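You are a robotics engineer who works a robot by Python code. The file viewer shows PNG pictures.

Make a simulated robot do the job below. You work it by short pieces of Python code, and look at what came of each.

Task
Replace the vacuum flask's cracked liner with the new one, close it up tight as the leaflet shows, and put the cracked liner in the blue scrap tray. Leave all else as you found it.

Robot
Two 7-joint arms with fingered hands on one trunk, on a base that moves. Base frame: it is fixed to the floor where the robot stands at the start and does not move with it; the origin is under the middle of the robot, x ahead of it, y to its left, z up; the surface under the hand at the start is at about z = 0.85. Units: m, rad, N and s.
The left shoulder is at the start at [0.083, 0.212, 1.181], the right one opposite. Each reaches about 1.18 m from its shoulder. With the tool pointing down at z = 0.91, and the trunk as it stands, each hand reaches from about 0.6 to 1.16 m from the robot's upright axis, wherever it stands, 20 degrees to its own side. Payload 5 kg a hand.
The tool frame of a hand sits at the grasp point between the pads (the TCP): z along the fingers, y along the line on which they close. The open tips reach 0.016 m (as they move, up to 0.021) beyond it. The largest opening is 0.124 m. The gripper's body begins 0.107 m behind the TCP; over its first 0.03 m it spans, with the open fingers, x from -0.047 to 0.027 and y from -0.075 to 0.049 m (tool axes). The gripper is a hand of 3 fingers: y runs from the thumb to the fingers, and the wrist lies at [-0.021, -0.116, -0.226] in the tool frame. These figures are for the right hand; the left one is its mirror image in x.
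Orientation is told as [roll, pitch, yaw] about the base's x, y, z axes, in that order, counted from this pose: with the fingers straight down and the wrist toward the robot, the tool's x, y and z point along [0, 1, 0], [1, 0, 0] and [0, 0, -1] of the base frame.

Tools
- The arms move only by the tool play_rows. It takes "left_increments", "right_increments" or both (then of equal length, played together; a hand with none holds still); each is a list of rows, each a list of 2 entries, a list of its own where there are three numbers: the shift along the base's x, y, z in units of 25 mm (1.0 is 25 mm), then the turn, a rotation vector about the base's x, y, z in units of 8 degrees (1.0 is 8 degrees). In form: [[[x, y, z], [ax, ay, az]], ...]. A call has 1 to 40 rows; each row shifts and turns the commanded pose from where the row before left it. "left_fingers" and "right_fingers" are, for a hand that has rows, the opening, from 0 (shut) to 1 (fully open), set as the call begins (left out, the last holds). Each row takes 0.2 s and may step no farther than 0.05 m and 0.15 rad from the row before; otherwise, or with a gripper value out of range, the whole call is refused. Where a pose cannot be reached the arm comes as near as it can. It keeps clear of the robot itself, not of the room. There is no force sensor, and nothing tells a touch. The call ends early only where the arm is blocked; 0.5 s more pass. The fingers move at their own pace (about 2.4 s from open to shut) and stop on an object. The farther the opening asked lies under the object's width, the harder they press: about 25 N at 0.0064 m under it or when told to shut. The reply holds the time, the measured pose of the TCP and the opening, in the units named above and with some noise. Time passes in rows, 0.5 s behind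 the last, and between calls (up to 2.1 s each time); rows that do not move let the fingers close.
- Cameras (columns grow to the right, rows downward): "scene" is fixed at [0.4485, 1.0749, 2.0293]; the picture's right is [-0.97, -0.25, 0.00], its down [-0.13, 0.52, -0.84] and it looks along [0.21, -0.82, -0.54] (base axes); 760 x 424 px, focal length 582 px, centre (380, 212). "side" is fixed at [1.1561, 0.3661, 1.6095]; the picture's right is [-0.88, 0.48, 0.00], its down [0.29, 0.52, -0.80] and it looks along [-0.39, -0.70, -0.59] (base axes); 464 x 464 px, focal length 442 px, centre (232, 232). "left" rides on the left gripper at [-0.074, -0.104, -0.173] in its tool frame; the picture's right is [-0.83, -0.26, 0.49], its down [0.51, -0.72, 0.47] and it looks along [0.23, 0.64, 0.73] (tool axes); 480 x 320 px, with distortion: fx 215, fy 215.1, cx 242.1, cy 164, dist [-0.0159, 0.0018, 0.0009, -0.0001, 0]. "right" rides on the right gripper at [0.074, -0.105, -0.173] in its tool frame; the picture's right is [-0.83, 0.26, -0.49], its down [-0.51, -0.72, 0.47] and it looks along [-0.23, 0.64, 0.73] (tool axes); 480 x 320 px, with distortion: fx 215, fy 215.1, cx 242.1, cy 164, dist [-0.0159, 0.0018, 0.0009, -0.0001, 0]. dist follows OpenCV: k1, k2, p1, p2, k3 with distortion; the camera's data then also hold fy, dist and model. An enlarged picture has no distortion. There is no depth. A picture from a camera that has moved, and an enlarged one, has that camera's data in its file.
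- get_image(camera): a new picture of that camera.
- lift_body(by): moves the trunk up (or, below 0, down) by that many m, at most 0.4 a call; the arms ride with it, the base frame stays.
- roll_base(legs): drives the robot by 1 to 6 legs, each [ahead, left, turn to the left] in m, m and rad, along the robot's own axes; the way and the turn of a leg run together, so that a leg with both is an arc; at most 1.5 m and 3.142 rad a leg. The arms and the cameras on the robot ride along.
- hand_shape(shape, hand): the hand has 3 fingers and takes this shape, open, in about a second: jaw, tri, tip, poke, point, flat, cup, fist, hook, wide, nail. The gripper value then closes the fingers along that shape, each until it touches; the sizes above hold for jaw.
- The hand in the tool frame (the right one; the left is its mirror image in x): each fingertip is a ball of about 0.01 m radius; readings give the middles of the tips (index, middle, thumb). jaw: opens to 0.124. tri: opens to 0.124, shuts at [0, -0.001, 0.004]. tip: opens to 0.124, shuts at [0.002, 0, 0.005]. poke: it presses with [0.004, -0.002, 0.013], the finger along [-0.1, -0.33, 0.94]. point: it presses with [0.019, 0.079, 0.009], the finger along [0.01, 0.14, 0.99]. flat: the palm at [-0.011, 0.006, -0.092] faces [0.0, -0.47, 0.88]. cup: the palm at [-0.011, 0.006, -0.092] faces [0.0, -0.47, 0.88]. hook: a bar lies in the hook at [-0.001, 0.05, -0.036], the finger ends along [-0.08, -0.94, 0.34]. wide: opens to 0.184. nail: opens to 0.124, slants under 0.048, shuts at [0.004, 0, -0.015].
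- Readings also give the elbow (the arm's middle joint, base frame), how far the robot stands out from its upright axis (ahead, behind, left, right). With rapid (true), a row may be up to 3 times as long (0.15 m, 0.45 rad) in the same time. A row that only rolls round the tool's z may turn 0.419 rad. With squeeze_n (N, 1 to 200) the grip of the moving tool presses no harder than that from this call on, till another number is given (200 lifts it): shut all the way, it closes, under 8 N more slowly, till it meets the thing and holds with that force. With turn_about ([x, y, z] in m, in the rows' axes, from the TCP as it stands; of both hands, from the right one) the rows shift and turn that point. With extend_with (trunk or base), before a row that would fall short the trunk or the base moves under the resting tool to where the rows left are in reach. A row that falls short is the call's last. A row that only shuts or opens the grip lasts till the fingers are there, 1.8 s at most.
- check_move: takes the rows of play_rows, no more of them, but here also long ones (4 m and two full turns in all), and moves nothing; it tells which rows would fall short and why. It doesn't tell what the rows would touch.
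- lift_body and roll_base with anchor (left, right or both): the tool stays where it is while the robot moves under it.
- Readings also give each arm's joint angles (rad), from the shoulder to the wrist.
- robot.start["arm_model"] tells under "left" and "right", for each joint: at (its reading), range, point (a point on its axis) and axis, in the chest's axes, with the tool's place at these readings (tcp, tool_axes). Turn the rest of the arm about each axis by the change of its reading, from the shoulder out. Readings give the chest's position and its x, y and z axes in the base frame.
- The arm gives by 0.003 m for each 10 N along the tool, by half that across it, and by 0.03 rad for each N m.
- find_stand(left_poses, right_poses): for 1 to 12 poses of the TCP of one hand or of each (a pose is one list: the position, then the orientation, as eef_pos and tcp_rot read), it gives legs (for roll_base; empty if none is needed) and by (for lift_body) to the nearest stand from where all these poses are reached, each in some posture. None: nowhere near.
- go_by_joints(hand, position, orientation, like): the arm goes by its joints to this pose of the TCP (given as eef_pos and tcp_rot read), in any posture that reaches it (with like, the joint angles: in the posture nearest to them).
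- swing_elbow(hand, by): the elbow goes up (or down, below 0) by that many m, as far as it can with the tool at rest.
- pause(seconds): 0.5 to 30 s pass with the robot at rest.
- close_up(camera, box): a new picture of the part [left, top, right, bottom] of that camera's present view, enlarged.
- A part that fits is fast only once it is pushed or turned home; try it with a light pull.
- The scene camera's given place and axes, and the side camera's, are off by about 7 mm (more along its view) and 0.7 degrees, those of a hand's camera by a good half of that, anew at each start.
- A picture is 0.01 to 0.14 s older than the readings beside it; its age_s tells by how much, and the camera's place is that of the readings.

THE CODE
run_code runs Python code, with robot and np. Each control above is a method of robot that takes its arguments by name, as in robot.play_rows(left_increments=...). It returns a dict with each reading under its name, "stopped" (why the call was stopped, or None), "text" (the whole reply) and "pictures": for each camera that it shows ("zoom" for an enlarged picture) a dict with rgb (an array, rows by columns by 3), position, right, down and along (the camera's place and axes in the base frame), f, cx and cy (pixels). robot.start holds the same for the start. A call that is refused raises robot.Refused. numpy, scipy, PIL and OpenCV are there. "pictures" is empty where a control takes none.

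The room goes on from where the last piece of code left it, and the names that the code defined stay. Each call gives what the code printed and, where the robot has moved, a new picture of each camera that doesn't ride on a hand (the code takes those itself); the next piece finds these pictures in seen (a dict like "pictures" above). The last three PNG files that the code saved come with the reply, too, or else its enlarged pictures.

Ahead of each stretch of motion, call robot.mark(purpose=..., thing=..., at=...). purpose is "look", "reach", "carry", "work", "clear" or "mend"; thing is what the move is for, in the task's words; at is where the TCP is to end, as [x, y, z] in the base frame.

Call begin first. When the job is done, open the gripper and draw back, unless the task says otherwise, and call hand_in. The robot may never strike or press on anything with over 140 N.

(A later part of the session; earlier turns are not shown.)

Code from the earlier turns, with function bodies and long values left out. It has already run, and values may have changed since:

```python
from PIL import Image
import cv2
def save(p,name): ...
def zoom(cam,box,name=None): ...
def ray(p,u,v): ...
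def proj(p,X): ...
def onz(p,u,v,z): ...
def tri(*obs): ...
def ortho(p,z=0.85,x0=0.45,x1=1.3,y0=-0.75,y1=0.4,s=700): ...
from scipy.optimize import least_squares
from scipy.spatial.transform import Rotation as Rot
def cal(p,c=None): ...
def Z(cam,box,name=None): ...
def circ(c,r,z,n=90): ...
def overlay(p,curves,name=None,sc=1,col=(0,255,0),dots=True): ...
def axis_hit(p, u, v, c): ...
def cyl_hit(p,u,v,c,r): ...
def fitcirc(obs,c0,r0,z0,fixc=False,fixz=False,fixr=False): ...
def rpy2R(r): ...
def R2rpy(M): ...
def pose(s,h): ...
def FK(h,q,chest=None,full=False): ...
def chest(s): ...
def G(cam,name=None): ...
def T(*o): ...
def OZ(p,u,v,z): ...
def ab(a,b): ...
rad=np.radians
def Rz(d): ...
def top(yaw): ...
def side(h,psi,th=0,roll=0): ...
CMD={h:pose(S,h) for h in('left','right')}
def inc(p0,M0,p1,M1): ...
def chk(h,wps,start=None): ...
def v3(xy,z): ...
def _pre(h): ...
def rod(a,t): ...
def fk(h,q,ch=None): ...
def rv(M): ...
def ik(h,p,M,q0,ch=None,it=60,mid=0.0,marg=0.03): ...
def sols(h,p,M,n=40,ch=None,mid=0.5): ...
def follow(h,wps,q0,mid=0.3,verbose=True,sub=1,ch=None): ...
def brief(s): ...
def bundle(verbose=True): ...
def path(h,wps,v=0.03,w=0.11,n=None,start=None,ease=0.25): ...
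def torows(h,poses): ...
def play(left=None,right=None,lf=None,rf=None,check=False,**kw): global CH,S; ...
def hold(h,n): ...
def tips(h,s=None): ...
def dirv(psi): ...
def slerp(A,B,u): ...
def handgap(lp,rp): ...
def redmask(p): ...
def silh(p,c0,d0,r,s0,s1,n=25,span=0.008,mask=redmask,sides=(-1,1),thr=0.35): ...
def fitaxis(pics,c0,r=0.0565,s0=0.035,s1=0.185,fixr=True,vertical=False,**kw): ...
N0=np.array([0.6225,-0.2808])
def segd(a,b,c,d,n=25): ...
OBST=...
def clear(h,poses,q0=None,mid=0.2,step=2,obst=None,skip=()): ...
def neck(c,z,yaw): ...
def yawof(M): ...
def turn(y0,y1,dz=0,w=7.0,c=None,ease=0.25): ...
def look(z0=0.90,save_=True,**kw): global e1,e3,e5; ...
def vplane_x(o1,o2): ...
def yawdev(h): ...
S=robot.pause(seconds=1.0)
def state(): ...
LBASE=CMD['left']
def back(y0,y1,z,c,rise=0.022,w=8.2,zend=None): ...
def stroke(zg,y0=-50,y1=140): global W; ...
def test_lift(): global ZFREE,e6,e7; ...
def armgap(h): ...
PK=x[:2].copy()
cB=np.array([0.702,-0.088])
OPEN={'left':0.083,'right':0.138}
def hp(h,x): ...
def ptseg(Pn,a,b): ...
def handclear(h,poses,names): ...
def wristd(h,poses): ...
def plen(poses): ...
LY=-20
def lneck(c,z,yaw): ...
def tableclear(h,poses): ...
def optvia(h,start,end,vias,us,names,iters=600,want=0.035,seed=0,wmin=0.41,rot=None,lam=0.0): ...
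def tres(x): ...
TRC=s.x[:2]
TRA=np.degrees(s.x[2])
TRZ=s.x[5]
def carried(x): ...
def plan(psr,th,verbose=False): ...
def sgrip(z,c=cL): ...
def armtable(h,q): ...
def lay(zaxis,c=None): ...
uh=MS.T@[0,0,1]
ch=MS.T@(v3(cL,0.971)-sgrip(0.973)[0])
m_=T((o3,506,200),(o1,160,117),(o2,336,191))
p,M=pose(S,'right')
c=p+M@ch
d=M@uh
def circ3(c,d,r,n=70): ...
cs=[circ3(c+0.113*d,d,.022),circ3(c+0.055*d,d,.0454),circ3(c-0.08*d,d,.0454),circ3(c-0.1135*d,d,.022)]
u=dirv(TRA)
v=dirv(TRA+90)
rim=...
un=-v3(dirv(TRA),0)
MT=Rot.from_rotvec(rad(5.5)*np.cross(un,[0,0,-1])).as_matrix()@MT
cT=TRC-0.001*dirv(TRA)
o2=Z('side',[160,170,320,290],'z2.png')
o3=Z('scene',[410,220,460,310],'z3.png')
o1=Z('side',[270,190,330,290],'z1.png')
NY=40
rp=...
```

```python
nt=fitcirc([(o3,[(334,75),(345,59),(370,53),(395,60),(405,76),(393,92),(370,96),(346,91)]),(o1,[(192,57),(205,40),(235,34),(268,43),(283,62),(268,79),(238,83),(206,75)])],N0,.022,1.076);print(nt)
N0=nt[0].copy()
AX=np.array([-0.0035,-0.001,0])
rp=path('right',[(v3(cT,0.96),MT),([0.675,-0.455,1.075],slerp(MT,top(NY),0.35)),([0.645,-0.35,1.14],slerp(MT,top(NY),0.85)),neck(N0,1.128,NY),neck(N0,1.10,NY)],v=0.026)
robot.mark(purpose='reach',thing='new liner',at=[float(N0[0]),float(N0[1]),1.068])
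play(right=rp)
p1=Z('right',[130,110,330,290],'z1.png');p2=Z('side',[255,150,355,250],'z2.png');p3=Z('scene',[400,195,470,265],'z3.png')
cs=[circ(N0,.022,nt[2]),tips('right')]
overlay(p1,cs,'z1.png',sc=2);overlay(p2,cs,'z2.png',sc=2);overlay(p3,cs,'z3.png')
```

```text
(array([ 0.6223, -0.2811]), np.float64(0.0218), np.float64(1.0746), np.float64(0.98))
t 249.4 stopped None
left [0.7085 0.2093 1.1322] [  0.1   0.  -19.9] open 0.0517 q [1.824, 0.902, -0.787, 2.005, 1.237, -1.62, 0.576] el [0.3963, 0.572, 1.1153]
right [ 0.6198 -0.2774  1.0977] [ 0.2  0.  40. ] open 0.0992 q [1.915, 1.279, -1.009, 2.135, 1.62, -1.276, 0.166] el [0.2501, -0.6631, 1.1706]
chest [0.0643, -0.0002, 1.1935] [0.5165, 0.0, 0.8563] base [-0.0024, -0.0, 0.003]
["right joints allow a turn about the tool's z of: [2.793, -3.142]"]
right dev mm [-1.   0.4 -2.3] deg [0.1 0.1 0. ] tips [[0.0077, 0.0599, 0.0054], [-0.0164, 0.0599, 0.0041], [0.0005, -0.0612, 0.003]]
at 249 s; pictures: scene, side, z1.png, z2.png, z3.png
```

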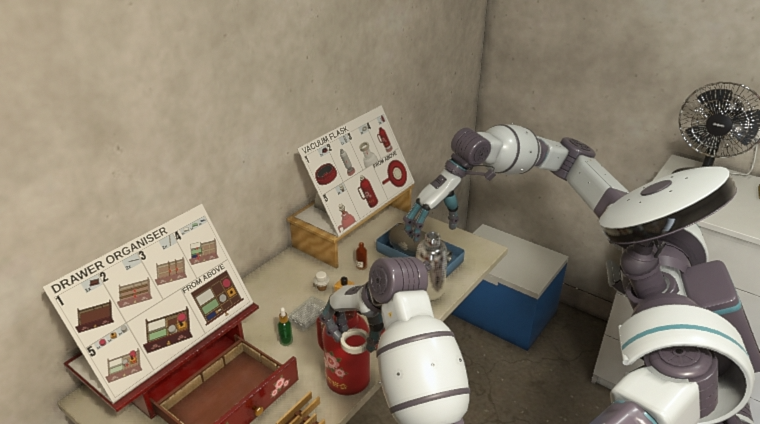

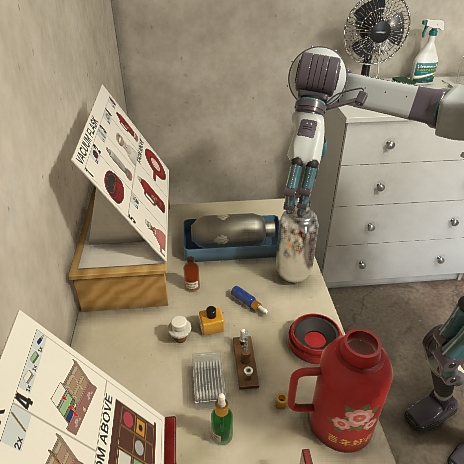

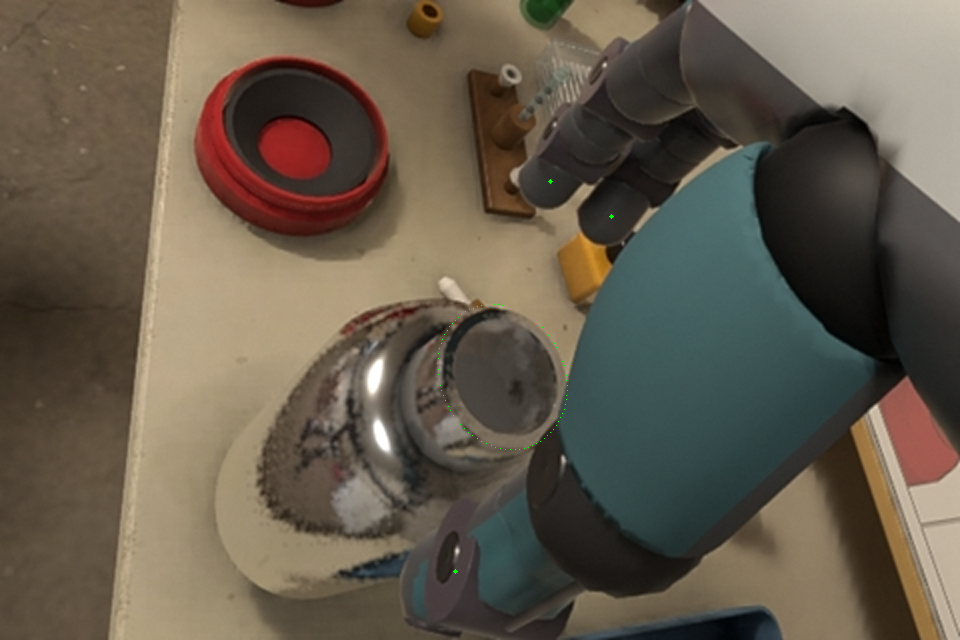

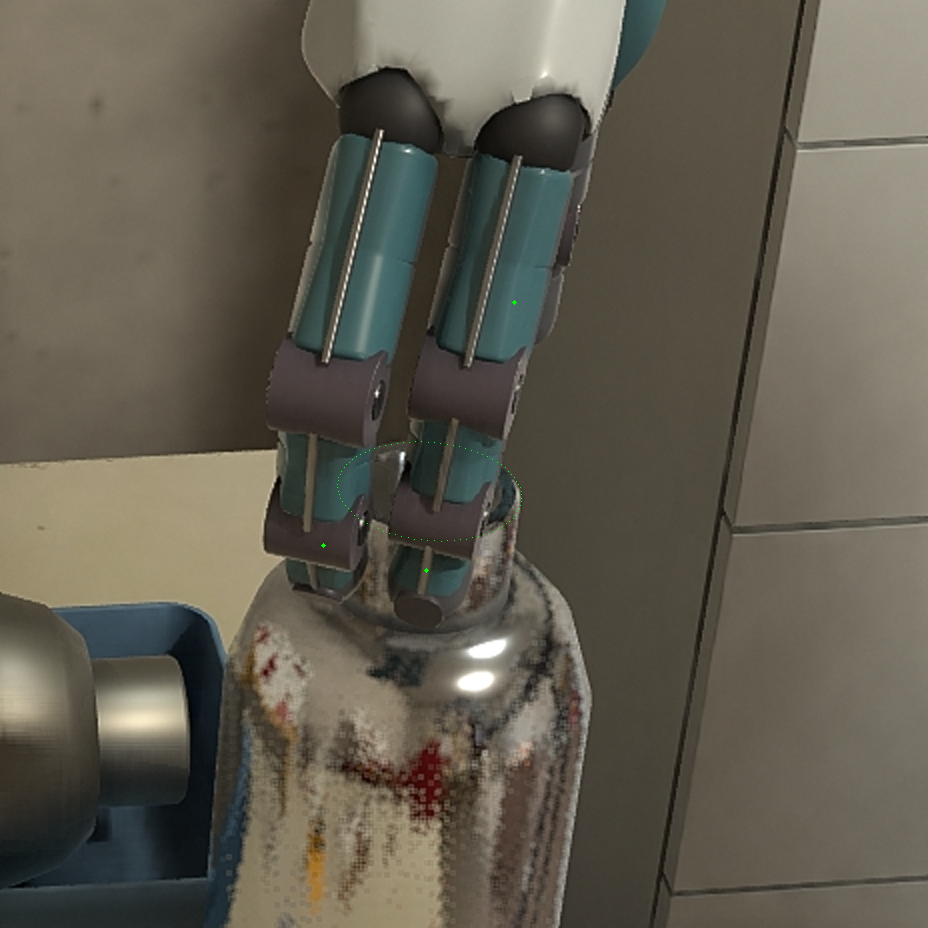

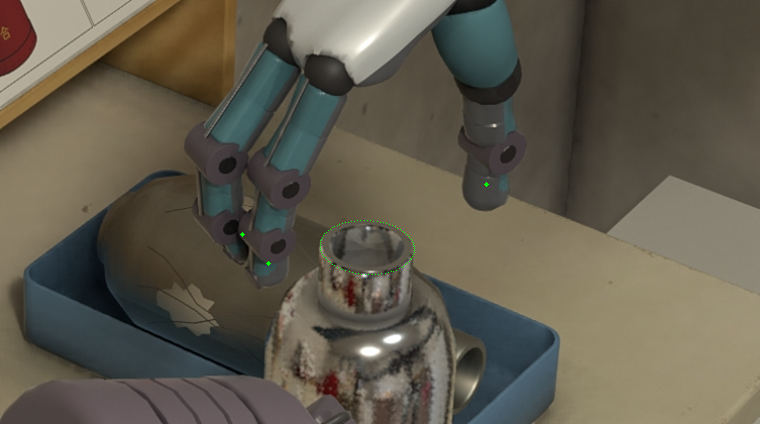

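```python
AX=np.array([-0.003,0.0,0])
play(right=path('right',[neck(N0+[0.0007,0],1.069,NY)],v=0.009),rf=0.38)
play(right=hold('right',1),rf=0.0,squeeze_n=16)
play(right=hold('right',2))
NG=pose(S,'right')
robot.mark(purpose='carry',thing='new liner, into the base',at=[0.70,-0.086,1.077])
p,M=CMD['right']
play(right=path('right',[(p+[0,0,0.03],M)],v=0.01))
p1=Z('right',[60,20,330,320],'z1.png');p2=Z('side',[240,160,380,390],'z2.png');p3=Z('scene',[380,195,480,310],'z3.png')
```

```text
t 250.8 stopped None
left [0.7085 0.2093 1.1321] [  0.1   0.  -19.9] open 0.0516 q [1.824, 0.902, -0.787, 2.005, 1.237, -1.62, 0.576] el [0.3963, 0.572, 1.1153]
right [ 0.6203 -0.278   1.0664] [ 0.2  0.  40. ] open 0.0693 q [1.862, 1.293, -1.025, 2.152, 1.583, -1.223, 0.161] el [0.2399, -0.6635, 1.1608]
chest [0.0644, -0.0002, 1.1935] [0.5166, 0.0, 0.8562] base [-0.0024, -0.0, 0.003]
["right joints allow a turn about the tool's z of: [2.793, -3.142]"]
right dev mm [-0.8  0.8 -2.6] deg [0.1 0.1 0. ] tips [[0.0079, 0.0433, 0.005], [-0.0163, 0.045, 0.0047], [-0.0002, -0.045, 0.0028]]
t 252.7 stopped None
left [0.7086 0.2093 1.132 ] [  0.1   0.  -19.9] open 0.0516 q [1.824, 0.902, -0.787, 2.005, 1.237, -1.62, 0.576] el [0.3963, 0.572, 1.1153]
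right [ 0.6205 -0.2781  1.0664] [ 0.2  0.  40. ] open 0.0345 q [1.862, 1.293, -1.025, 2.152, 1.583, -1.223, 0.161] el [0.2399, -0.6635, 1.1608]
chest [0.0645, -0.0002, 1.1935] [0.5167, 0.0, 0.8562] base [-0.0024, -0.0, 0.003]
["right joints allow a turn about the tool's z of: [2.793, -3.142]"]
right dev mm [-0.6  0.7 -2.6] deg [0.1 0.1 0. ] tips [[0.0089, 0.024, 0.0052], [-0.0162, 0.0261, 0.006], [0.0001, -0.0304, 0.0029]]
t 253.3 stopped None
left [0.7086 0.2093 1.1321] [  0.1   0.  -19.9] open 0.0512 q [1.824, 0.902, -0.787, 2.005, 1.237, -1.62, 0.576] el [0.3963, 0.572, 1.1153]
right [ 0.6203 -0.2782  1.0663] [ 0.2  0.1 40. ] open 0.0334 q [1.862, 1.293, -1.025, 2.152, 1.583, -1.223, 0.161] el [0.2406, -0.6631, 1.1618]
chest [0.0644, -0.0002, 1.1935] [0.5166, 0.0, 0.8562] base [-0.0024, -0.0, 0.003]
["right joints allow a turn about the tool's z of: [2.793, -3.142]"]
right dev mm [-0.8  0.6 -2.7] deg [0.1 0.2 0. ] tips [[0.0076, 0.024, 0.0053], [-0.0162, 0.0261, 0.006], [-0.0003, -0.0303, 0.0041]]
t 254.7 stopped None
left [0.7087 0.2092 1.132 ] [  0.1   0.  -19.9] open 0.0511 q [1.824, 0.902, -0.789, 2.005, 1.237, -1.62, 0.576] el [0.3963, 0.572, 1.1153]
right [ 0.6203 -0.2787  1.0961] [ 0.2  0.  40. ] open 0.0344 q [1.899, 1.274, -0.991, 2.133, 1.618, -1.281, 0.166] el [0.2507, -0.6596, 1.1682]
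chest [0.0646, -0.0003, 1.1935] [0.5167, -0.0001, 0.8561] base [-0.0024, -0.0, 0.003]
["right joints allow a turn about the tool's z of: [2.793, -3.142]"]
right dev mm [-0.8  0.1 -2.9] deg [0.1 0.1 0. ] tips [[0.0093, 0.0234, 0.0041], [-0.0153, 0.0264, 0.0049], [0.0002, -0.0294, 0.0032]]
at 255 s; pictures: scene, side, z1.png, z2.png, z3.png
```

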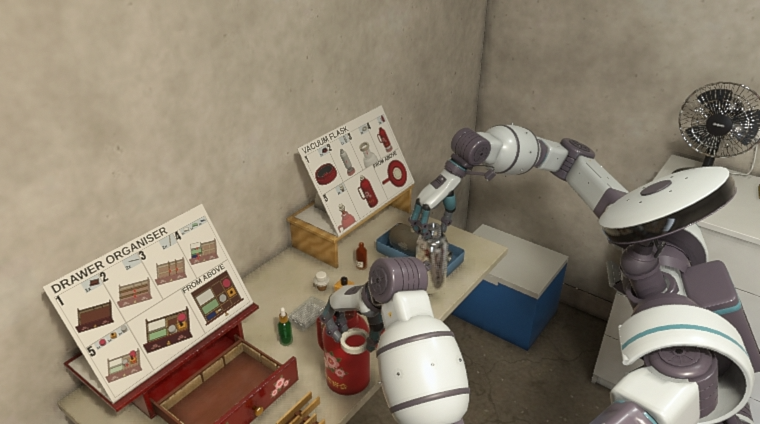

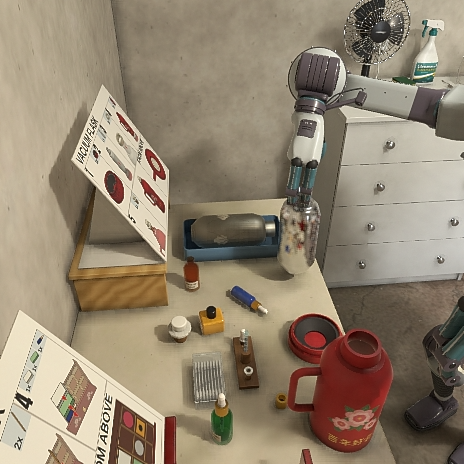

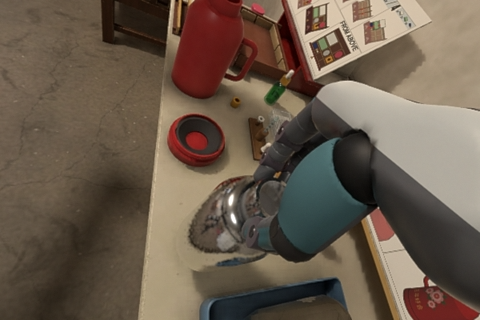

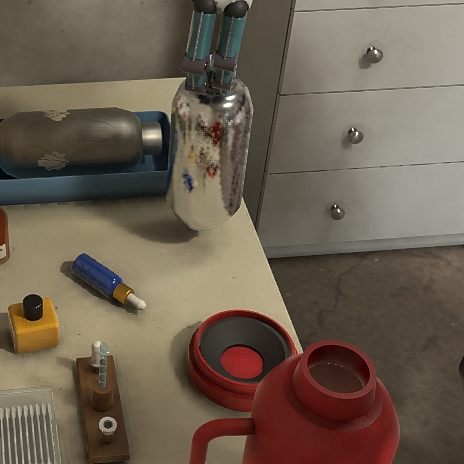

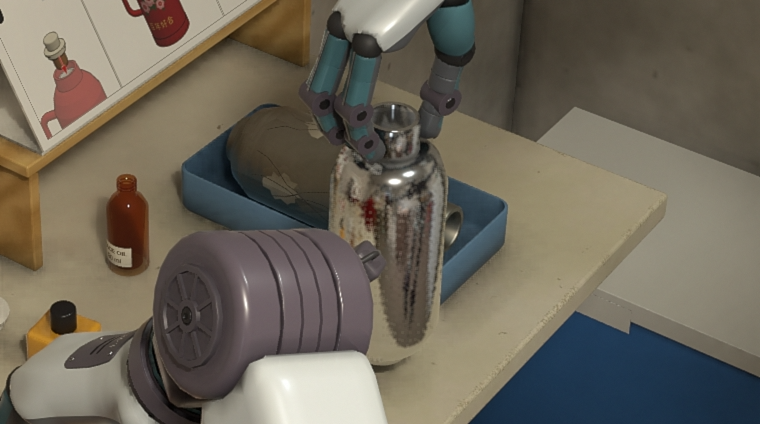

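```python
q1=Z('side',[280,305,350,370],'z1.png');q2=Z('right',[110,110,200,185],'z2.png');q3=Z('side',[250,180,350,290],'z3.png')
```

```text
at 255 s; pictures: z1.png, z2.png, z3.png
```

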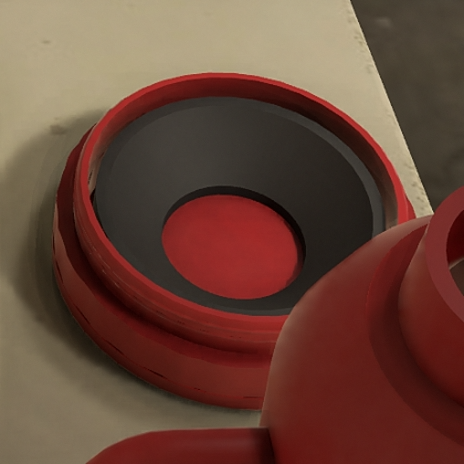

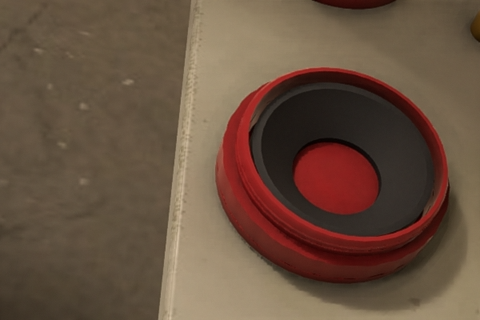

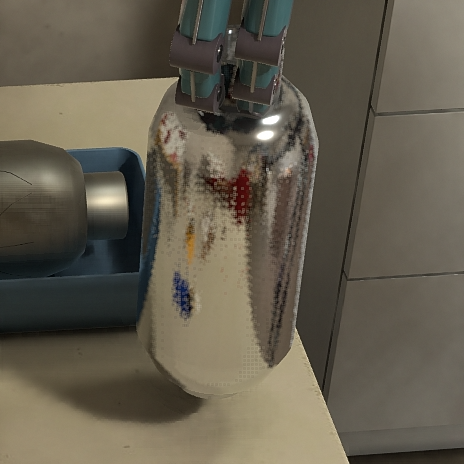

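```python
print('hole',fitcirc([(q1,[(162,230),(175,203),(215,186),(260,195),(295,225),(305,255),(290,287),(245,299),(195,285),(168,260)]),(q2,[(294,170),(305,147),(330,139),(360,150),(378,175),(376,203),(347,215),(312,203)])],cB,.024,.86))
cr=fitcirc([(q1,[(84,175),(100,125),(145,88),(200,73),(265,78),(330,102),(380,148),(404,195),(110,255),(160,295),(230,316)]),(q2,[(249,125),(268,88),(315,68),(370,78),(420,112),(447,165),(440,210),(405,235),(360,241),(305,226),(262,185)])],cB,.052,.884);print('rim',cr)
def fitline(obs,c0,r):
    Rr=[ray(cal(p),u,v) for p,u,v in obs];O=np.array([a for a,b in Rr]);Dd=np.array([b for a,b in Rr])
    def res(x):
        c=np.array([x[0],x[1],c0[2]]);d=np.array([x[2],x[3],1]);n=np.cross(Dd,d);n/=np.linalg.norm(n,axis=1)[:,None]
        return np.r_[(np.abs(((O-c)*n).sum(1))-r)*1000,x[2:]*10]
    s=least_squares(res,[c0[0],c0[1],0,0],x_scale=[.001,.001,.01,.01]);print(s.x[:2],np.degrees(s.x[2:]),np.round(s.fun[:-2],1));return s.x
p,M=pose(S,'right')
x=fitline([(q3,148,135),(q3,142,240),(q3,137,330),(q3,318,145),(q3,305,250),(q3,295,335),(p3,331,180),(p3,331,220),(p3,447,190),(p3,443,260),(p3,440,315)],v3(N0,p[2]),.0454)
print('axis in tool',M.T@(v3(x[:2],p[2])-p))
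```

```text
hole (array([ 0.7033, -0.0888]), np.float64(0.023), np.float64(0.8612), np.float64(1.4))
rim (array([ 0.7035, -0.089 ]), np.float64(0.0509), np.float64(0.886), np.float64(2.33))
[ 0.6223 -0.2824] [ 0.6746 -0.7121] [-0.1 -0.1 -0.1 -0.  -0.1  0.  -0.1 -1.  -0.8 -0.4 -0.1]
axis in tool [-0.0041 -0.0009 -0.    ]
at 255 s; pictures: none, as the robot has not moved
```

```python
cB=np.array([0.7032,-0.0887]);AX=np.array([-0.004,-0.001,0]);off=np.array([0.002,-0.002])
rp=path('right',[neck(N0+[0.015,0.035],1.128,NY),neck(cB+off+[-0.015,-0.035],1.135,NY),neck(cB+off,1.115,NY),neck(cB+off,1.092,NY)],v=0.02)
play(right=rp)
p1=Z('right',[100,110,330,320],'z1.png');p2=Z('side',[270,215,390,380],'z2.png')
```

```text
t 258.4 stopped None
left [0.7088 0.2094 1.1319] [  0.1   0.  -19.9] open 0.0512 q [1.827, 0.904, -0.794, 2.005, 1.239, -1.616, 0.576] el [0.3907, 0.5709, 1.1158]
right [ 0.7031 -0.0875  1.0896] [ 0.2  0.  40. ] open 0.0343 q [1.998, 0.826, -1.131, 1.988, 1.368, -1.342, 0.443] el [0.4294, -0.5427, 1.1573]
chest [0.0647, -0.0002, 1.1937] [0.5166, 0.0, 0.8562] base [-0.0024, -0.0, 0.003]
["right joints allow a turn about the tool's z of: [2.967, -3.316]"]
right dev mm [-0.3 -0.5 -2.4] deg [0.1 0.1 0. ] tips [[0.0093, 0.0234, 0.0041], [-0.0153, 0.0264, 0.0049], [0.0002, -0.0294, 0.0032]]
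at 258 s; pictures: scene, side, z1.png, z2.png
```

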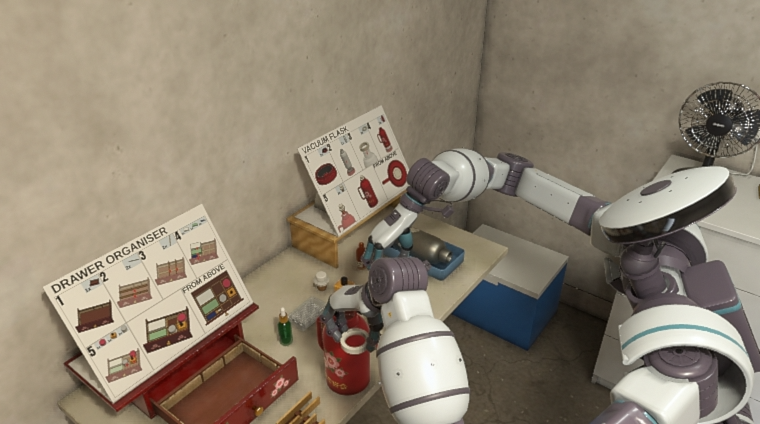

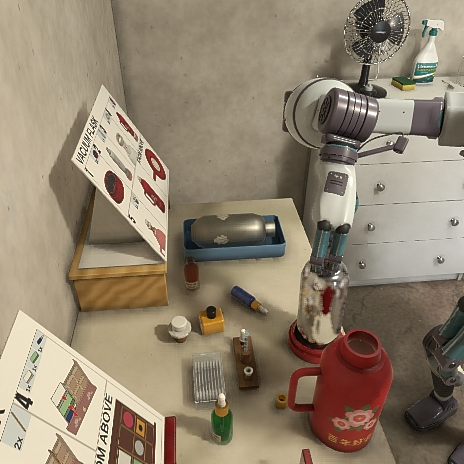

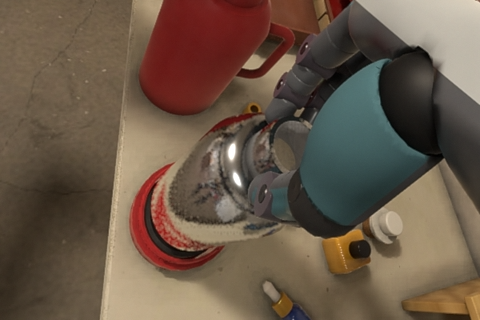

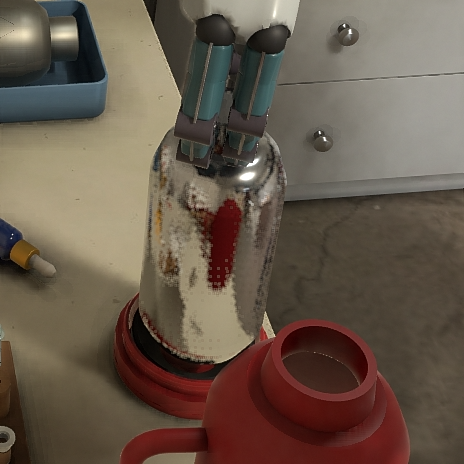

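```python
play(right=[neck(cB+off*k,z,NY) for k,z in[(1,1.088),(0.9,1.084),(0.6,1.081),(0.3,1.0785),(0,1.0765),(0,1.0755)]])
p1=Z('right',[100,110,330,320],'z1.png');p2=Z('side',[270,215,390,380],'z2.png')
```

```text
t 259.7 stopped None
left [0.7086 0.2094 1.132 ] [  0.1   0.  -19.9] open 0.0512 q [1.827, 0.904, -0.794, 2.005, 1.239, -1.616, 0.576] el [0.3907, 0.5709, 1.1158]
right [ 0.7016 -0.0844  1.0739] [ 0.2  0.  40. ] open 0.0343 q [1.976, 0.829, -1.136, 2.002, 1.346, -1.326, 0.45] el [0.43, -0.5419, 1.1492]
chest [0.0645, -0.0001, 1.1937] [0.5165, 0.0001, 0.8563] base [-0.0024, -0.0, 0.003]
["right joints allow a turn about the tool's z of: [2.967, -3.316]"]
right dev mm [ 0.2  0.6 -1.6] deg [0.1 0.1 0. ] tips [[0.0093, 0.0234, 0.0041], [-0.0153, 0.0264, 0.0049], [0.0013, -0.03, 0.0029]]
at 260 s; pictures: scene, side, z1.png, z2.png
```

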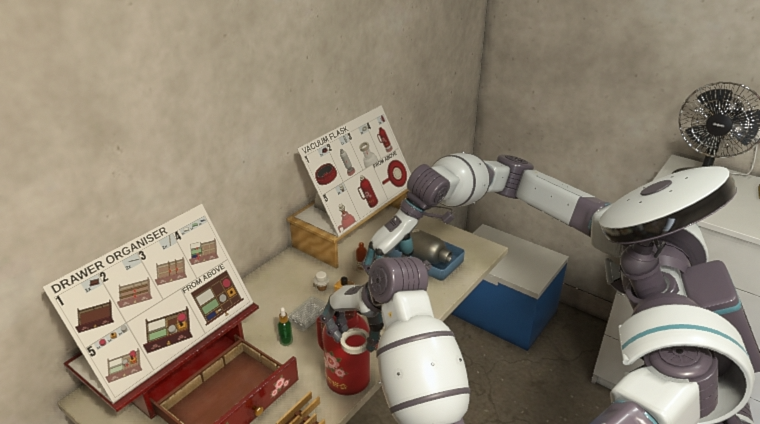

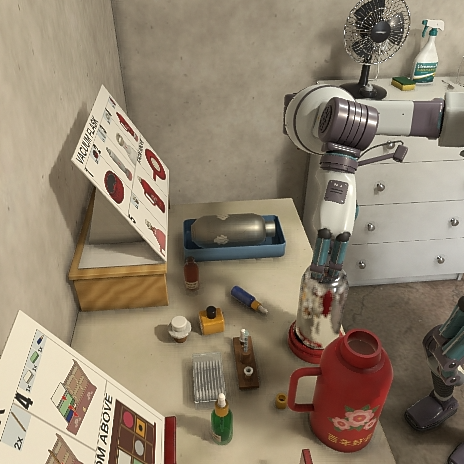

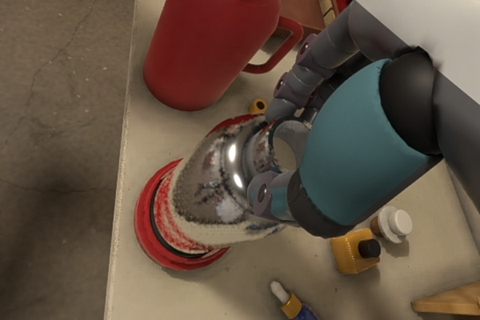

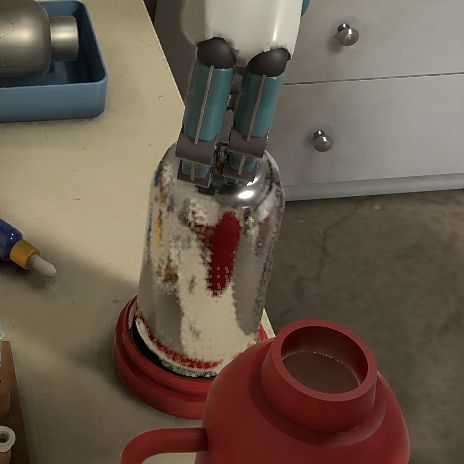

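```python
play(right=[neck(cB,1.074,NY),neck(cB,1.073,NY)])
robot.mark(purpose='clear',thing='new liner',at=[0.70,-0.2,1.17])
play(right=[neck(cB,1.075,NY)],rf=0.4)
play(right=hold('right',2))
p1=Z('right',[100,110,330,320],'z1.png');p2=Z('side',[270,215,390,380],'z2.png')
```

```text
t 260.3 stopped None
left [0.7081 0.2094 1.1322] [  0.1   0.  -19.9] open 0.0512 q [1.827, 0.904, -0.794, 2.005, 1.239, -1.616, 0.576] el [0.3907, 0.5709, 1.1158]
right [ 0.7009 -0.0843  1.0727] [ 0.1 -0.1 40. ] open 0.0341 q [1.974, 0.829, -1.136, 2.004, 1.344, -1.326, 0.45] el [0.4274, -0.545, 1.1488]
chest [0.0656, 0.0003, 1.1939] [0.516, 0.0001, 0.8566] base [-0.0024, -0.0, 0.003]
["right joints allow a turn about the tool's z of: [2.967, -3.316]"]
right dev mm [-0.5  0.7 -0.3] deg [ 0.1 -0.1  0. ] tips [[0.0093, 0.0234, 0.0041], [-0.0153, 0.0264, 0.0049], [0.0013, -0.03, 0.0029]]
t 261.0 stopped None
left [0.7084 0.2093 1.132 ] [  0.1   0.  -19.9] open 0.0512 q [1.827, 0.904, -0.794, 2.005, 1.239, -1.616, 0.576] el [0.3907, 0.5709, 1.1158]
right [ 0.7014 -0.0862  1.0726] [ 0.2  0.  40. ] open 0.0369 q [1.974, 0.831, -1.136, 2.004, 1.344, -1.326, 0.45] el [0.4275, -0.5436, 1.148]
chest [0.066, 0.0002, 1.1938] [0.5163, 0.0, 0.8564] base [-0.0024, -0.0, 0.003]
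["right joints allow a turn about the tool's z of: [2.967, -3.316]"]
right dev mm [ 0.  -1.2 -2.4] deg [0.1 0.1 0. ] tips [[0.0087, 0.0253, 0.0048], [-0.0152, 0.0266, 0.0048], [0.0009, -0.0326, 0.0027]]
t 261.8 stopped None
left [0.7086 0.2093 1.1321] [  0.1   0.  -19.9] open 0.0514 q [1.827, 0.904, -0.794, 2.005, 1.239, -1.616, 0.576] el [0.3907, 0.5709, 1.1158]
right [ 0.7012 -0.0856  1.072 ] [ 0.2  0.  40. ] open 0.0707 q [1.972, 0.831, -1.136, 2.004, 1.344, -1.325, 0.45] el [0.4283, -0.5457, 1.1493]
chest [0.0661, 0.0002, 1.1938] [0.5164, 0.0, 0.8563] base [-0.0024, -0.0, 0.003]
["right joints allow a turn about the tool's z of: [2.967, -3.316]"]
right dev mm [-0.2 -0.6 -3. ] deg [0.1 0.1 0. ] tips [[0.0071, 0.046, 0.0055], [-0.0165, 0.0459, 0.0054], [-0.0002, -0.0477, 0.0041]]
at 262 s; pictures: scene, side, z1.png, z2.png
```

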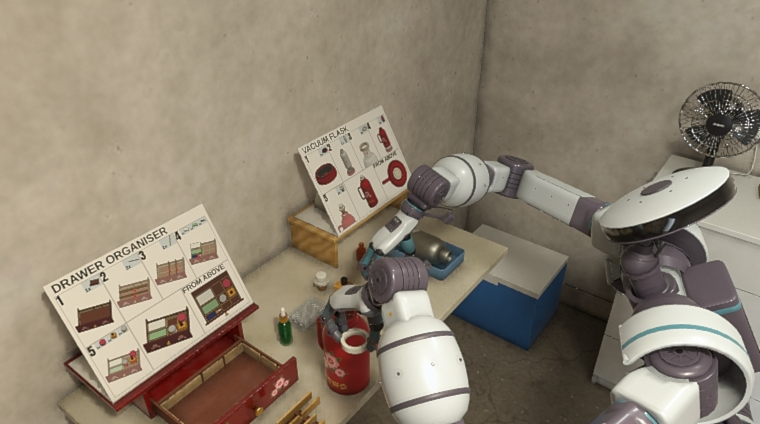

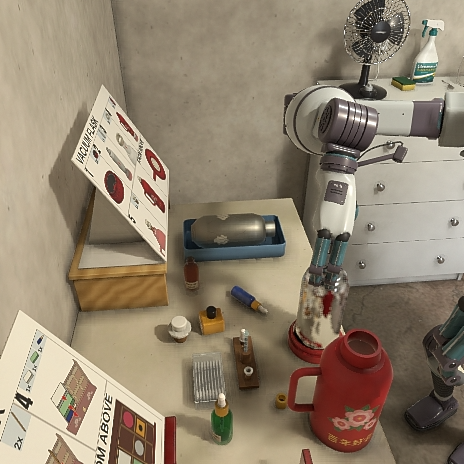

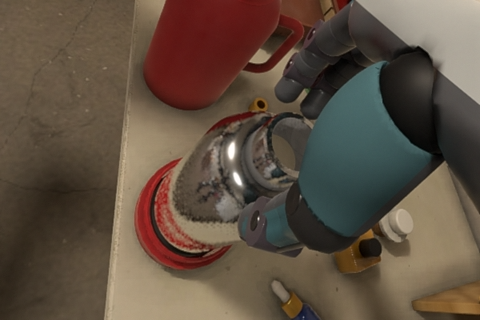

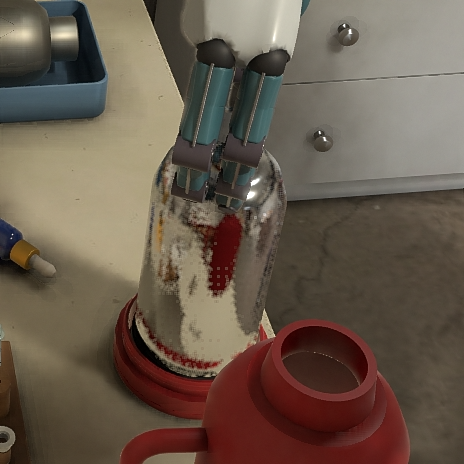

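```python
OBST['flaskW']=(v3(cB,.89),v3(cB,1.04),.046);OBST.pop('newliner')
RW=(np.array([0.715,-0.31,1.14]),top(55))
rp=path('right',[neck(cB,1.115,NY),([0.705,-0.17,1.14],top(47)),RW],v=0.026)
AXL=np.array([-0.001,-0.0015,0])
lp=hold('left',5)+path('left',[(np.array([0.706,0.02,1.135]),top(LY)),lneck(cB+[0,0.01],1.122,LY),lneck(cB,1.112,LY)],v=0.028)
OPEN.update(left=0.055,right=0.075);print(handgap(lp,rp).min())
robot.mark(purpose='carry',thing='sealing ring, onto the new liner',at=[0.703,-0.088,1.069])
play(left=lp,right=rp)
m1=Z('left',[170,130,330,270],'z1.png');m2=Z('side',[290,215,370,295],'z2.png');m3=G('right','z3.png')
```

```text
0.12
t 266.1 stopped None
left [ 0.7061 -0.0884  1.1103] [  0.1   0.1 -19.9] open 0.0506 q [1.958, 0.365, -1.033, 1.897, 0.988, -1.738, 0.944] el [0.5379, 0.3561, 1.125]
right [ 0.7158 -0.3102  1.1371] [-0.2 -0.1 54.9] open 0.071 q [1.974, 1.098, -0.983, 1.754, 1.777, -1.415, -0.288] el [0.3281, -0.6237, 1.1637]
chest [0.0662, -0.0001, 1.1904] [0.52, 0.0, 0.8542] base [-0.0024, -0.0, 0.003]
["left joints allow a turn about the tool's z of: [3.665, -2.618]", "right joints allow a turn about the tool's z of: [3.491, -2.443]"]
left dev mm [ 1.1 -0.1 -1.7] deg [0.1 0.1 0.1] tips [[-0.0078, 0.0345, 0.0042], [0.0152, 0.0344, 0.0049], [-0.0002, -0.0386, 0.0037]]
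right dev mm [ 0.8 -0.2 -2.9] deg [-0.1 -0.2 -0.1] tips [[0.0071, 0.046, 0.0055], [-0.0165, 0.0459, 0.0054], [-0.0002, -0.0477, 0.0041]]
at 266 s; pictures: scene, side, z1.png, z2.png, z3.png
```

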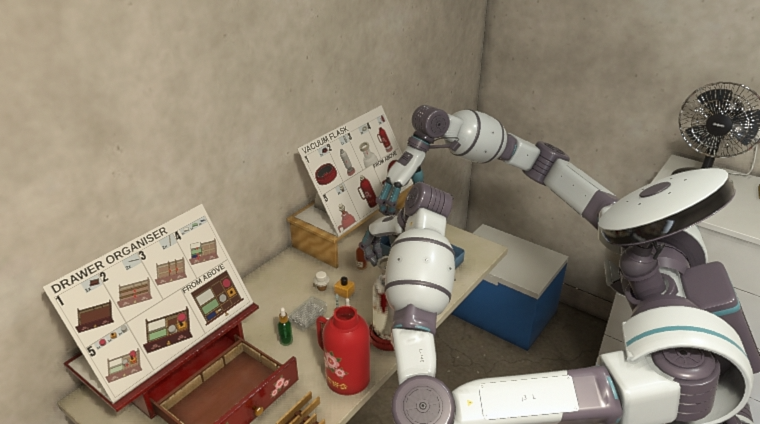

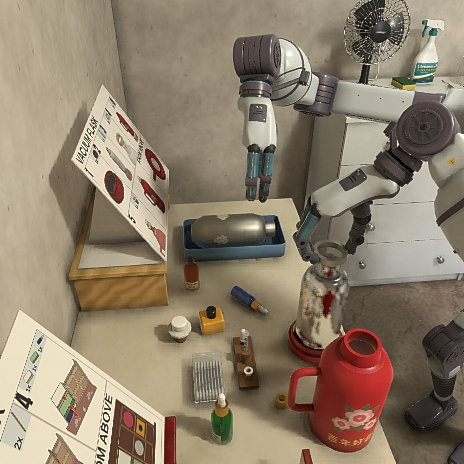

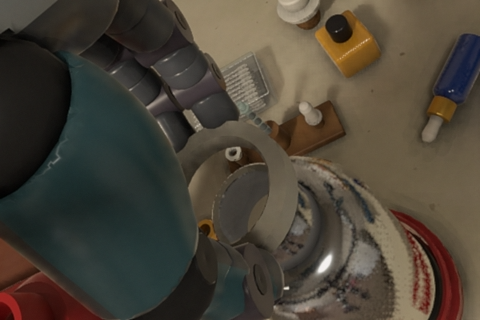

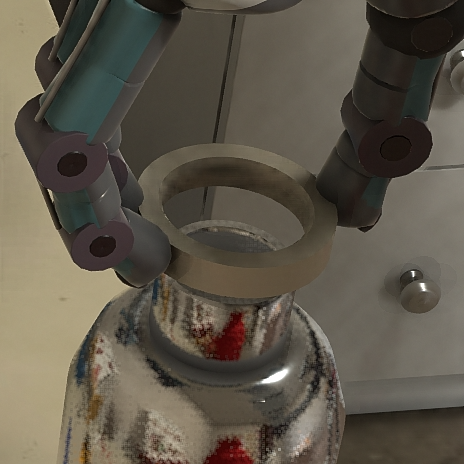

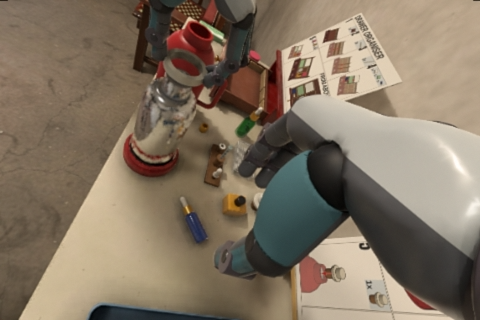

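```python
m4=Z('right',[140,35,220,115],'z1.png');m5=Z('scene',[360,250,400,290],'z2.png')
im=np.asarray(m1['rgb']).astype(float)[100:280,150:330];Image.fromarray(np.clip(cv2.resize(im,None,fx=4,fy=4,interpolation=cv2.INTER_CUBIC)*1.8,0,255).astype(np.uint8)).save('z3.png')
```

```text
at 266 s; pictures: z1.png, z2.png, z3.png
```

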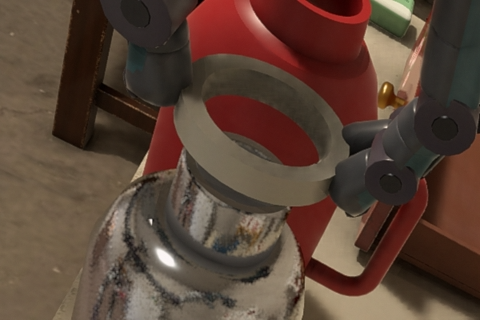

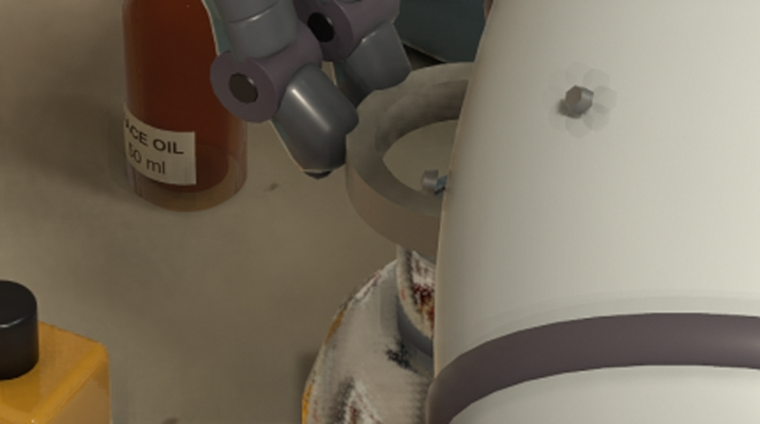

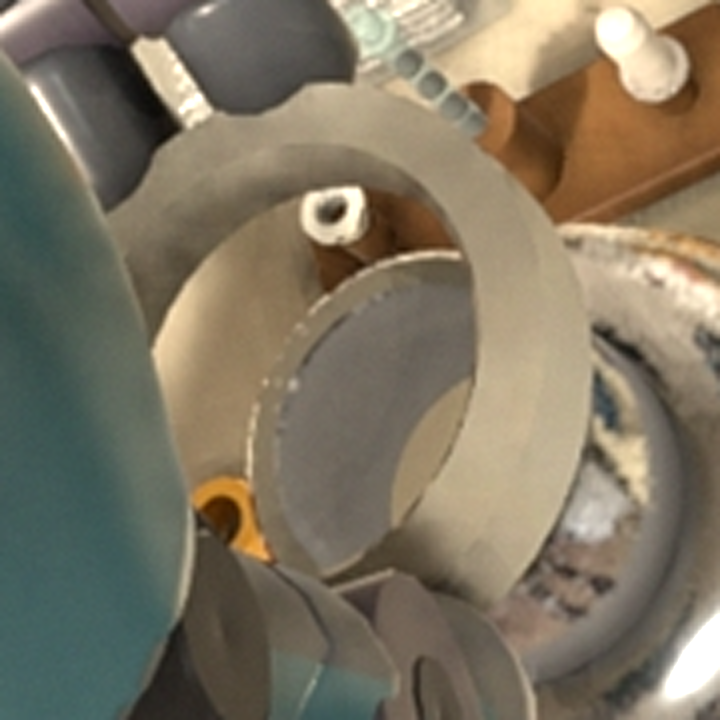

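```python
RO={'to':[(m2,[(139,190),(160,160),(215,143),(270,153),(315,178),(235,267),(290,264)]),(m4,[(185,78),(225,55),(275,64),(320,97),(343,130)]),(m1,[(232.5,121),(255,128)]),(m5,[(347,150),(375,95),(440,64)])],
'ti':[(m2,[(160,195),(180,166),(225,156),(275,168),(308,200),(290,249),(240,252),(190,235)]),(m4,[(203,92),(215,72),(250,69),(295,90),(325,122),(310,166),(270,162),(225,135)]),(m1,[(255,146),(267.5,165),(268.7,192.5),(260,217.5),(250,231)])],
'bo':[(m2,[(175,280),(235,299),(290,293),(325,262)]),(m4,[(176,135),(205,170),(250,198),(300,207)]),(m1,[(288.7,157.5),(297.5,185),(293.7,220),(277.5,247.5)]),(m5,[(362,220),(400,246)])],
'bi':[(m2,[(195,187),(240,187),(285,203)]),(m1,[(188.7,186),(205,161),(225,149.5)]),(m4,[(215,97),(260,100),(300,127)])]}
def cres(p,C,pts):
    q=cal(p);uv=proj(q,C);o=[]
    for a in pts:
        dd=np.linalg.norm(uv-a,axis=1);i=int(np.clip(dd.argmin(),1,len(uv)-2));t=uv[i+1]-uv[i-1];t/=np.linalg.norm(t)
        o.append(((a-uv[i])@np.array([-t[1],t[0]]))*np.linalg.norm(C[0]-q['position'])/p['f']*1000)
    return o
def ring3(c,d,r,n=1500):
    a=np.cross([0,1,0],d);a/=np.linalg.norm(a);b=np.cross(d,a);t=np.linspace(0,2*np.pi,n);return c+r*(np.outer(np.cos(t),a)+np.outer(np.sin(t),b))
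def rres(x):
    c=x[:3];d=np.array([x[3],x[4],1]);d/=np.linalg.norm(d);o=[]
    for k,obs in RO.items():
        C=ring3(c+d*x[7]/2*(1 if k[0]=='t' else -1),d,x[5] if k[1]=='o' else x[6])
        for p,pts in obs:o+=cres(p,C,pts)
    return np.array(o)
s=least_squares(rres,[.704,-.089,1.104,0,0,.0312,.024,.012],x_scale=[.001]*3+[.02]*2+[.001]*3,loss='soft_l1',f_scale=0.7);xr=s.x;print(xr,np.degrees(xr[3:5]),np.abs(s.fun).mean(),np.abs(s.fun).max())
lt=fitcirc([(m1,[(211.7,212.5),(220,186),(237.5,170),(260,163),(217.5,236)]),(m2,[(185,226),(220,219),(260,229),(280,244)]),(m4,[(228,131),(255,139),(278,155)])],cB,.0219,1.084,fixr=True);print('liner top',lt)
print([np.round(axis_hit(p,u,v,lt[0]),4) for p,u,v in[(m2,153,310),(m2,293,320),(m4,176,180),(m4,281,232),(m5,397,280)]])
print([np.round(axis_hit(p,u,v,xr[:2]),4) for p,u,v in[(m2,138,205),(m2,334,235),(m4,174,118),(m5,346,170)]])
```

```text
[ 0.7052 -0.0855  1.1037 -0.0147 -0.0011  0.0313  0.0242  0.0117] [-0.8412 -0.065 ] 0.6565655845798795 2.1622259874952836
liner top (array([ 0.7034, -0.0878]), 0.0219, np.float64(1.0834), np.float64(1.96))
[array([-0.0194,  1.0588]), array([0.0245, 1.0654]), array([-0.0225,  1.0679]), array([0.0207, 1.0672]), array([-0.0208,  1.0646])]
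[array([-0.029 ,  1.1035]), array([0.0313, 1.1051]), array([-0.0303,  1.0925]), array([-0.0308,  1.1004])]
at 266 s; pictures: none, as the robot has not moved
```

```python
import inspect
print(CMD)
print(AX, AXL, cB, PK, LBASE)
print(OBST)
Z('side',[170,130,330,290],'a.png')
```

```text
{'left': (array([ 0.705 , -0.0883,  1.112 ]), array([[ 0.342 ,  0.9397,  0.    ],
       [ 0.9397, -0.342 ,  0.    ],
       [ 0.    ,  0.    , -1.    ]])), 'right': (array([ 0.715, -0.31 ,  1.14 ]), array([[-0.8192,  0.5736,  0.    ],
       [ 0.5736,  0.8192,  0.    ],
       [ 0.    ,  0.    , -1.    ]]))}
[-0.004 -0.001  0.   ] [-0.001  -0.0015  0.    ] [ 0.7032 -0.0887] [0.7731 0.0816] (array([ 0.7019, -0.0939,  0.907 ]), array([[-0.0385,  0.5723,  0.8192],
       [-0.055 ,  0.8173, -0.5736],
       [-0.9977, -0.0671,  0.    ]]))
{'flaskW': (array([ 0.7032, -0.0887,  0.89  ]), array([ 0.7032, -0.0887,  1.04  ]), 0.046), 'leaf': (array([ 0.928, -0.353,  0.976]), array([ 1.066, -0.41 ,  1.233]), 0.003), 'oil': (array([ 0.86 , -0.373,  0.85 ]), array([ 0.86 , -0.373,  0.93 ]), 0.016), 'pip': (array([ 0.86 , -0.115,  0.85 ]), array([ 0.86 , -0.115,  0.943]), 0.006), 'bcap': (array([ 0.877, -0.235,  0.86 ]), array([ 0.877, -0.235,  0.882]), 0.028), 'green': (array([ 0.975, -0.001,  0.85 ]), array([ 0.975, -0.001,  0.96 ]), 0.016), 'shell': (array([0.7731, 0.0816, 0.9   ]), array([0.7731, 0.0816, 1.025 ]), 0.057), 'handle': (array([0.862 , 0.0402, 0.895 ]), array([0.862 , 0.0402, 1.    ]), 0.008)}
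at 266 s; pictures: a.png
```

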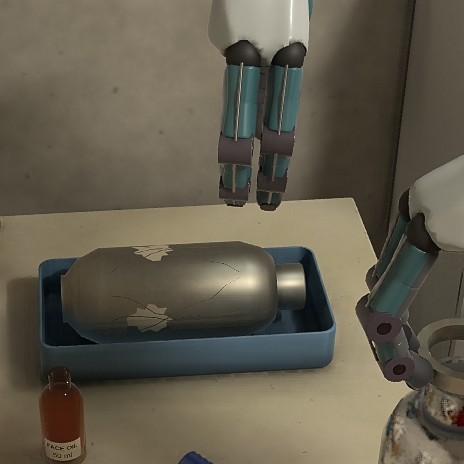

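```python
ps=G('side','s.png'); pc=G('scene','c.png')
for cam,p in (('side',ps),('scene',pc)):
    print(cam, proj(p,np.array([cB[0],cB[1],1.09])))
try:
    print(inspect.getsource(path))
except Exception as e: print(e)
import dis
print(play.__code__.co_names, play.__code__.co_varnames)
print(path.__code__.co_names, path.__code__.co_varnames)
```

```text
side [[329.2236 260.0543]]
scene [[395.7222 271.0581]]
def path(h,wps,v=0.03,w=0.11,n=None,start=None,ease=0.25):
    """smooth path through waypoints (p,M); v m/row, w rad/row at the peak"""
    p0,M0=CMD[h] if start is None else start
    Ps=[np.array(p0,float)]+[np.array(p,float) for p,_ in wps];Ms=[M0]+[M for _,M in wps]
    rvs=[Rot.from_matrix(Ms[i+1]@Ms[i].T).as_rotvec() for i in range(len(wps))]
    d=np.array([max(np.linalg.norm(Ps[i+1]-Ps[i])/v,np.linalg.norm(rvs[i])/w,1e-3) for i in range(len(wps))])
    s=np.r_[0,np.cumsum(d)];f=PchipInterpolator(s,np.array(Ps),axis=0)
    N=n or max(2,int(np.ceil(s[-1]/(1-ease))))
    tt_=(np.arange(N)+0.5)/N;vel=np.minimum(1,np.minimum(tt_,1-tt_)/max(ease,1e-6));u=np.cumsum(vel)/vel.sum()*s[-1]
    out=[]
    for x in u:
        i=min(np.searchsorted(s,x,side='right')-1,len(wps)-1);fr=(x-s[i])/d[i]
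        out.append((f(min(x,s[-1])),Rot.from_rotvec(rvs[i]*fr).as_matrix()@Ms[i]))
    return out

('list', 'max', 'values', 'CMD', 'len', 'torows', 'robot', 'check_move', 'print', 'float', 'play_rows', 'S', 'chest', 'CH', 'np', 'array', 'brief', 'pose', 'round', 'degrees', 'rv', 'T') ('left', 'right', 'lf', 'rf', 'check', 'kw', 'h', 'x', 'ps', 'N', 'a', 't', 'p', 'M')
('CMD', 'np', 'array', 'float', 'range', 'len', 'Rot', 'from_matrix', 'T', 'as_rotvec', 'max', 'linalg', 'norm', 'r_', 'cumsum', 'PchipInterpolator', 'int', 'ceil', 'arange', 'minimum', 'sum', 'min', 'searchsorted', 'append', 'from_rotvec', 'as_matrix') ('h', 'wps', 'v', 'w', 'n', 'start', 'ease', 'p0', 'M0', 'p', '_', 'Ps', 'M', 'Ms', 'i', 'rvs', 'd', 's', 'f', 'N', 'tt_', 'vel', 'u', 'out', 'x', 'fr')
at 266 s; pictures: s.png, c.png
```

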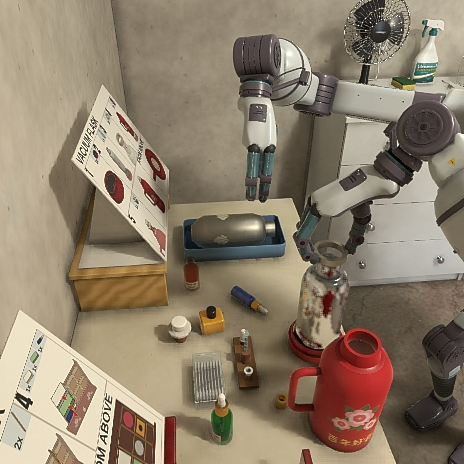

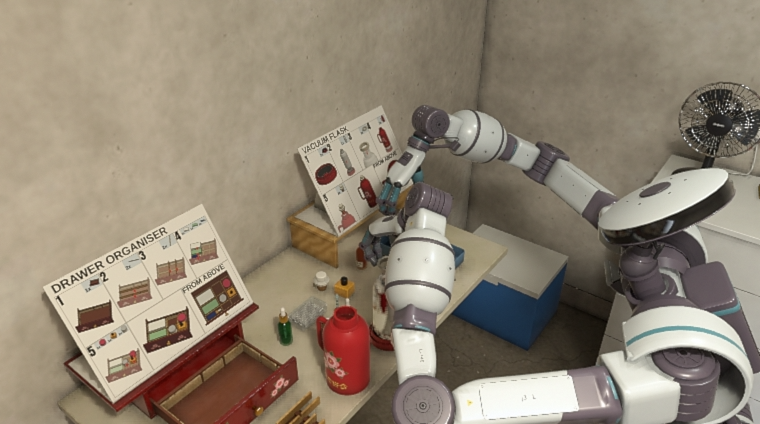

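```python
a=Z('side',[295,220,375,300],'a.png')
b=G('left','b.png')
c=G('right','c.png')
```

```text
at 266 s; pictures: a.png, b.png, c.png
```

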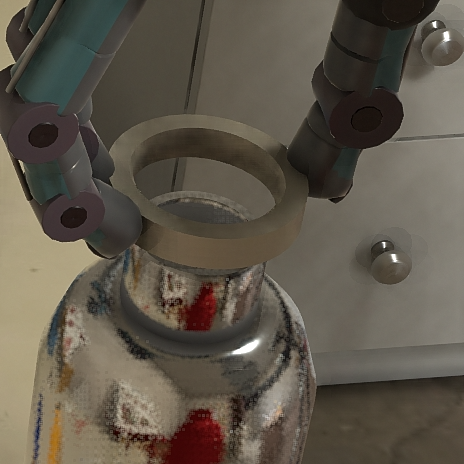

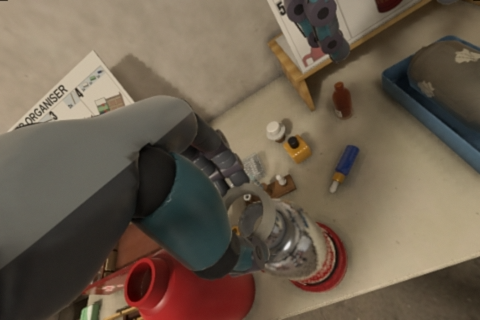

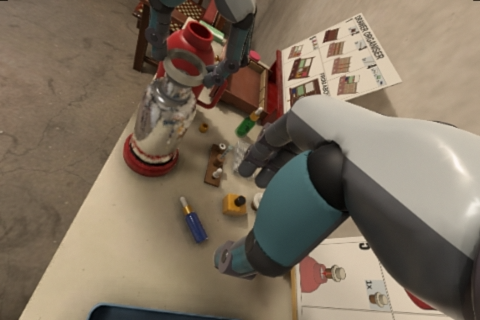

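```python
p,M=CMD['left']
RP=p+[-0.002,-0.002,0]
robot.mark(purpose='carry',thing="ring, onto the new liner's neck",at=[float(RP[0]),float(RP[1]),1.070])
play(left=path('left',[(v3(RP,1.0995),M)],n=4))
a=Z('side',[295,225,375,305],'a.png')
b=Z('left',[205,165,315,285],'b.png')
c=Z('right',[140,35,230,125],'c.png')
```

```text
t 267.2 stopped None
left [ 0.7027 -0.0908  1.0974] [  0.1   0.  -19.9] open 0.0506 q [1.939, 0.368, -1.042, 1.913, 0.972, -1.731, 0.955] el [0.5376, 0.3584, 1.1113]
right [ 0.7157 -0.3102  1.1371] [-0.2 -0.1 54.9] open 0.071 q [1.974, 1.098, -0.983, 1.754, 1.778, -1.415, -0.288] el [0.3281, -0.6237, 1.1637]
chest [0.0661, 0.0, 1.1904] [0.5199, 0.0, 0.8542] base [-0.0024, -0.0, 0.003]
["left joints allow a turn about the tool's z of: [3.665, -2.618]"]
left dev mm [-0.3 -0.5 -2.1] deg [ 0.1 -0.   0.1] tips [[-0.0078, 0.0345, 0.0042], [0.0152, 0.0344, 0.0049], [-0.0002, -0.0386, 0.0037]]
at 267 s; pictures: scene, side, a.png, b.png, c.png
```

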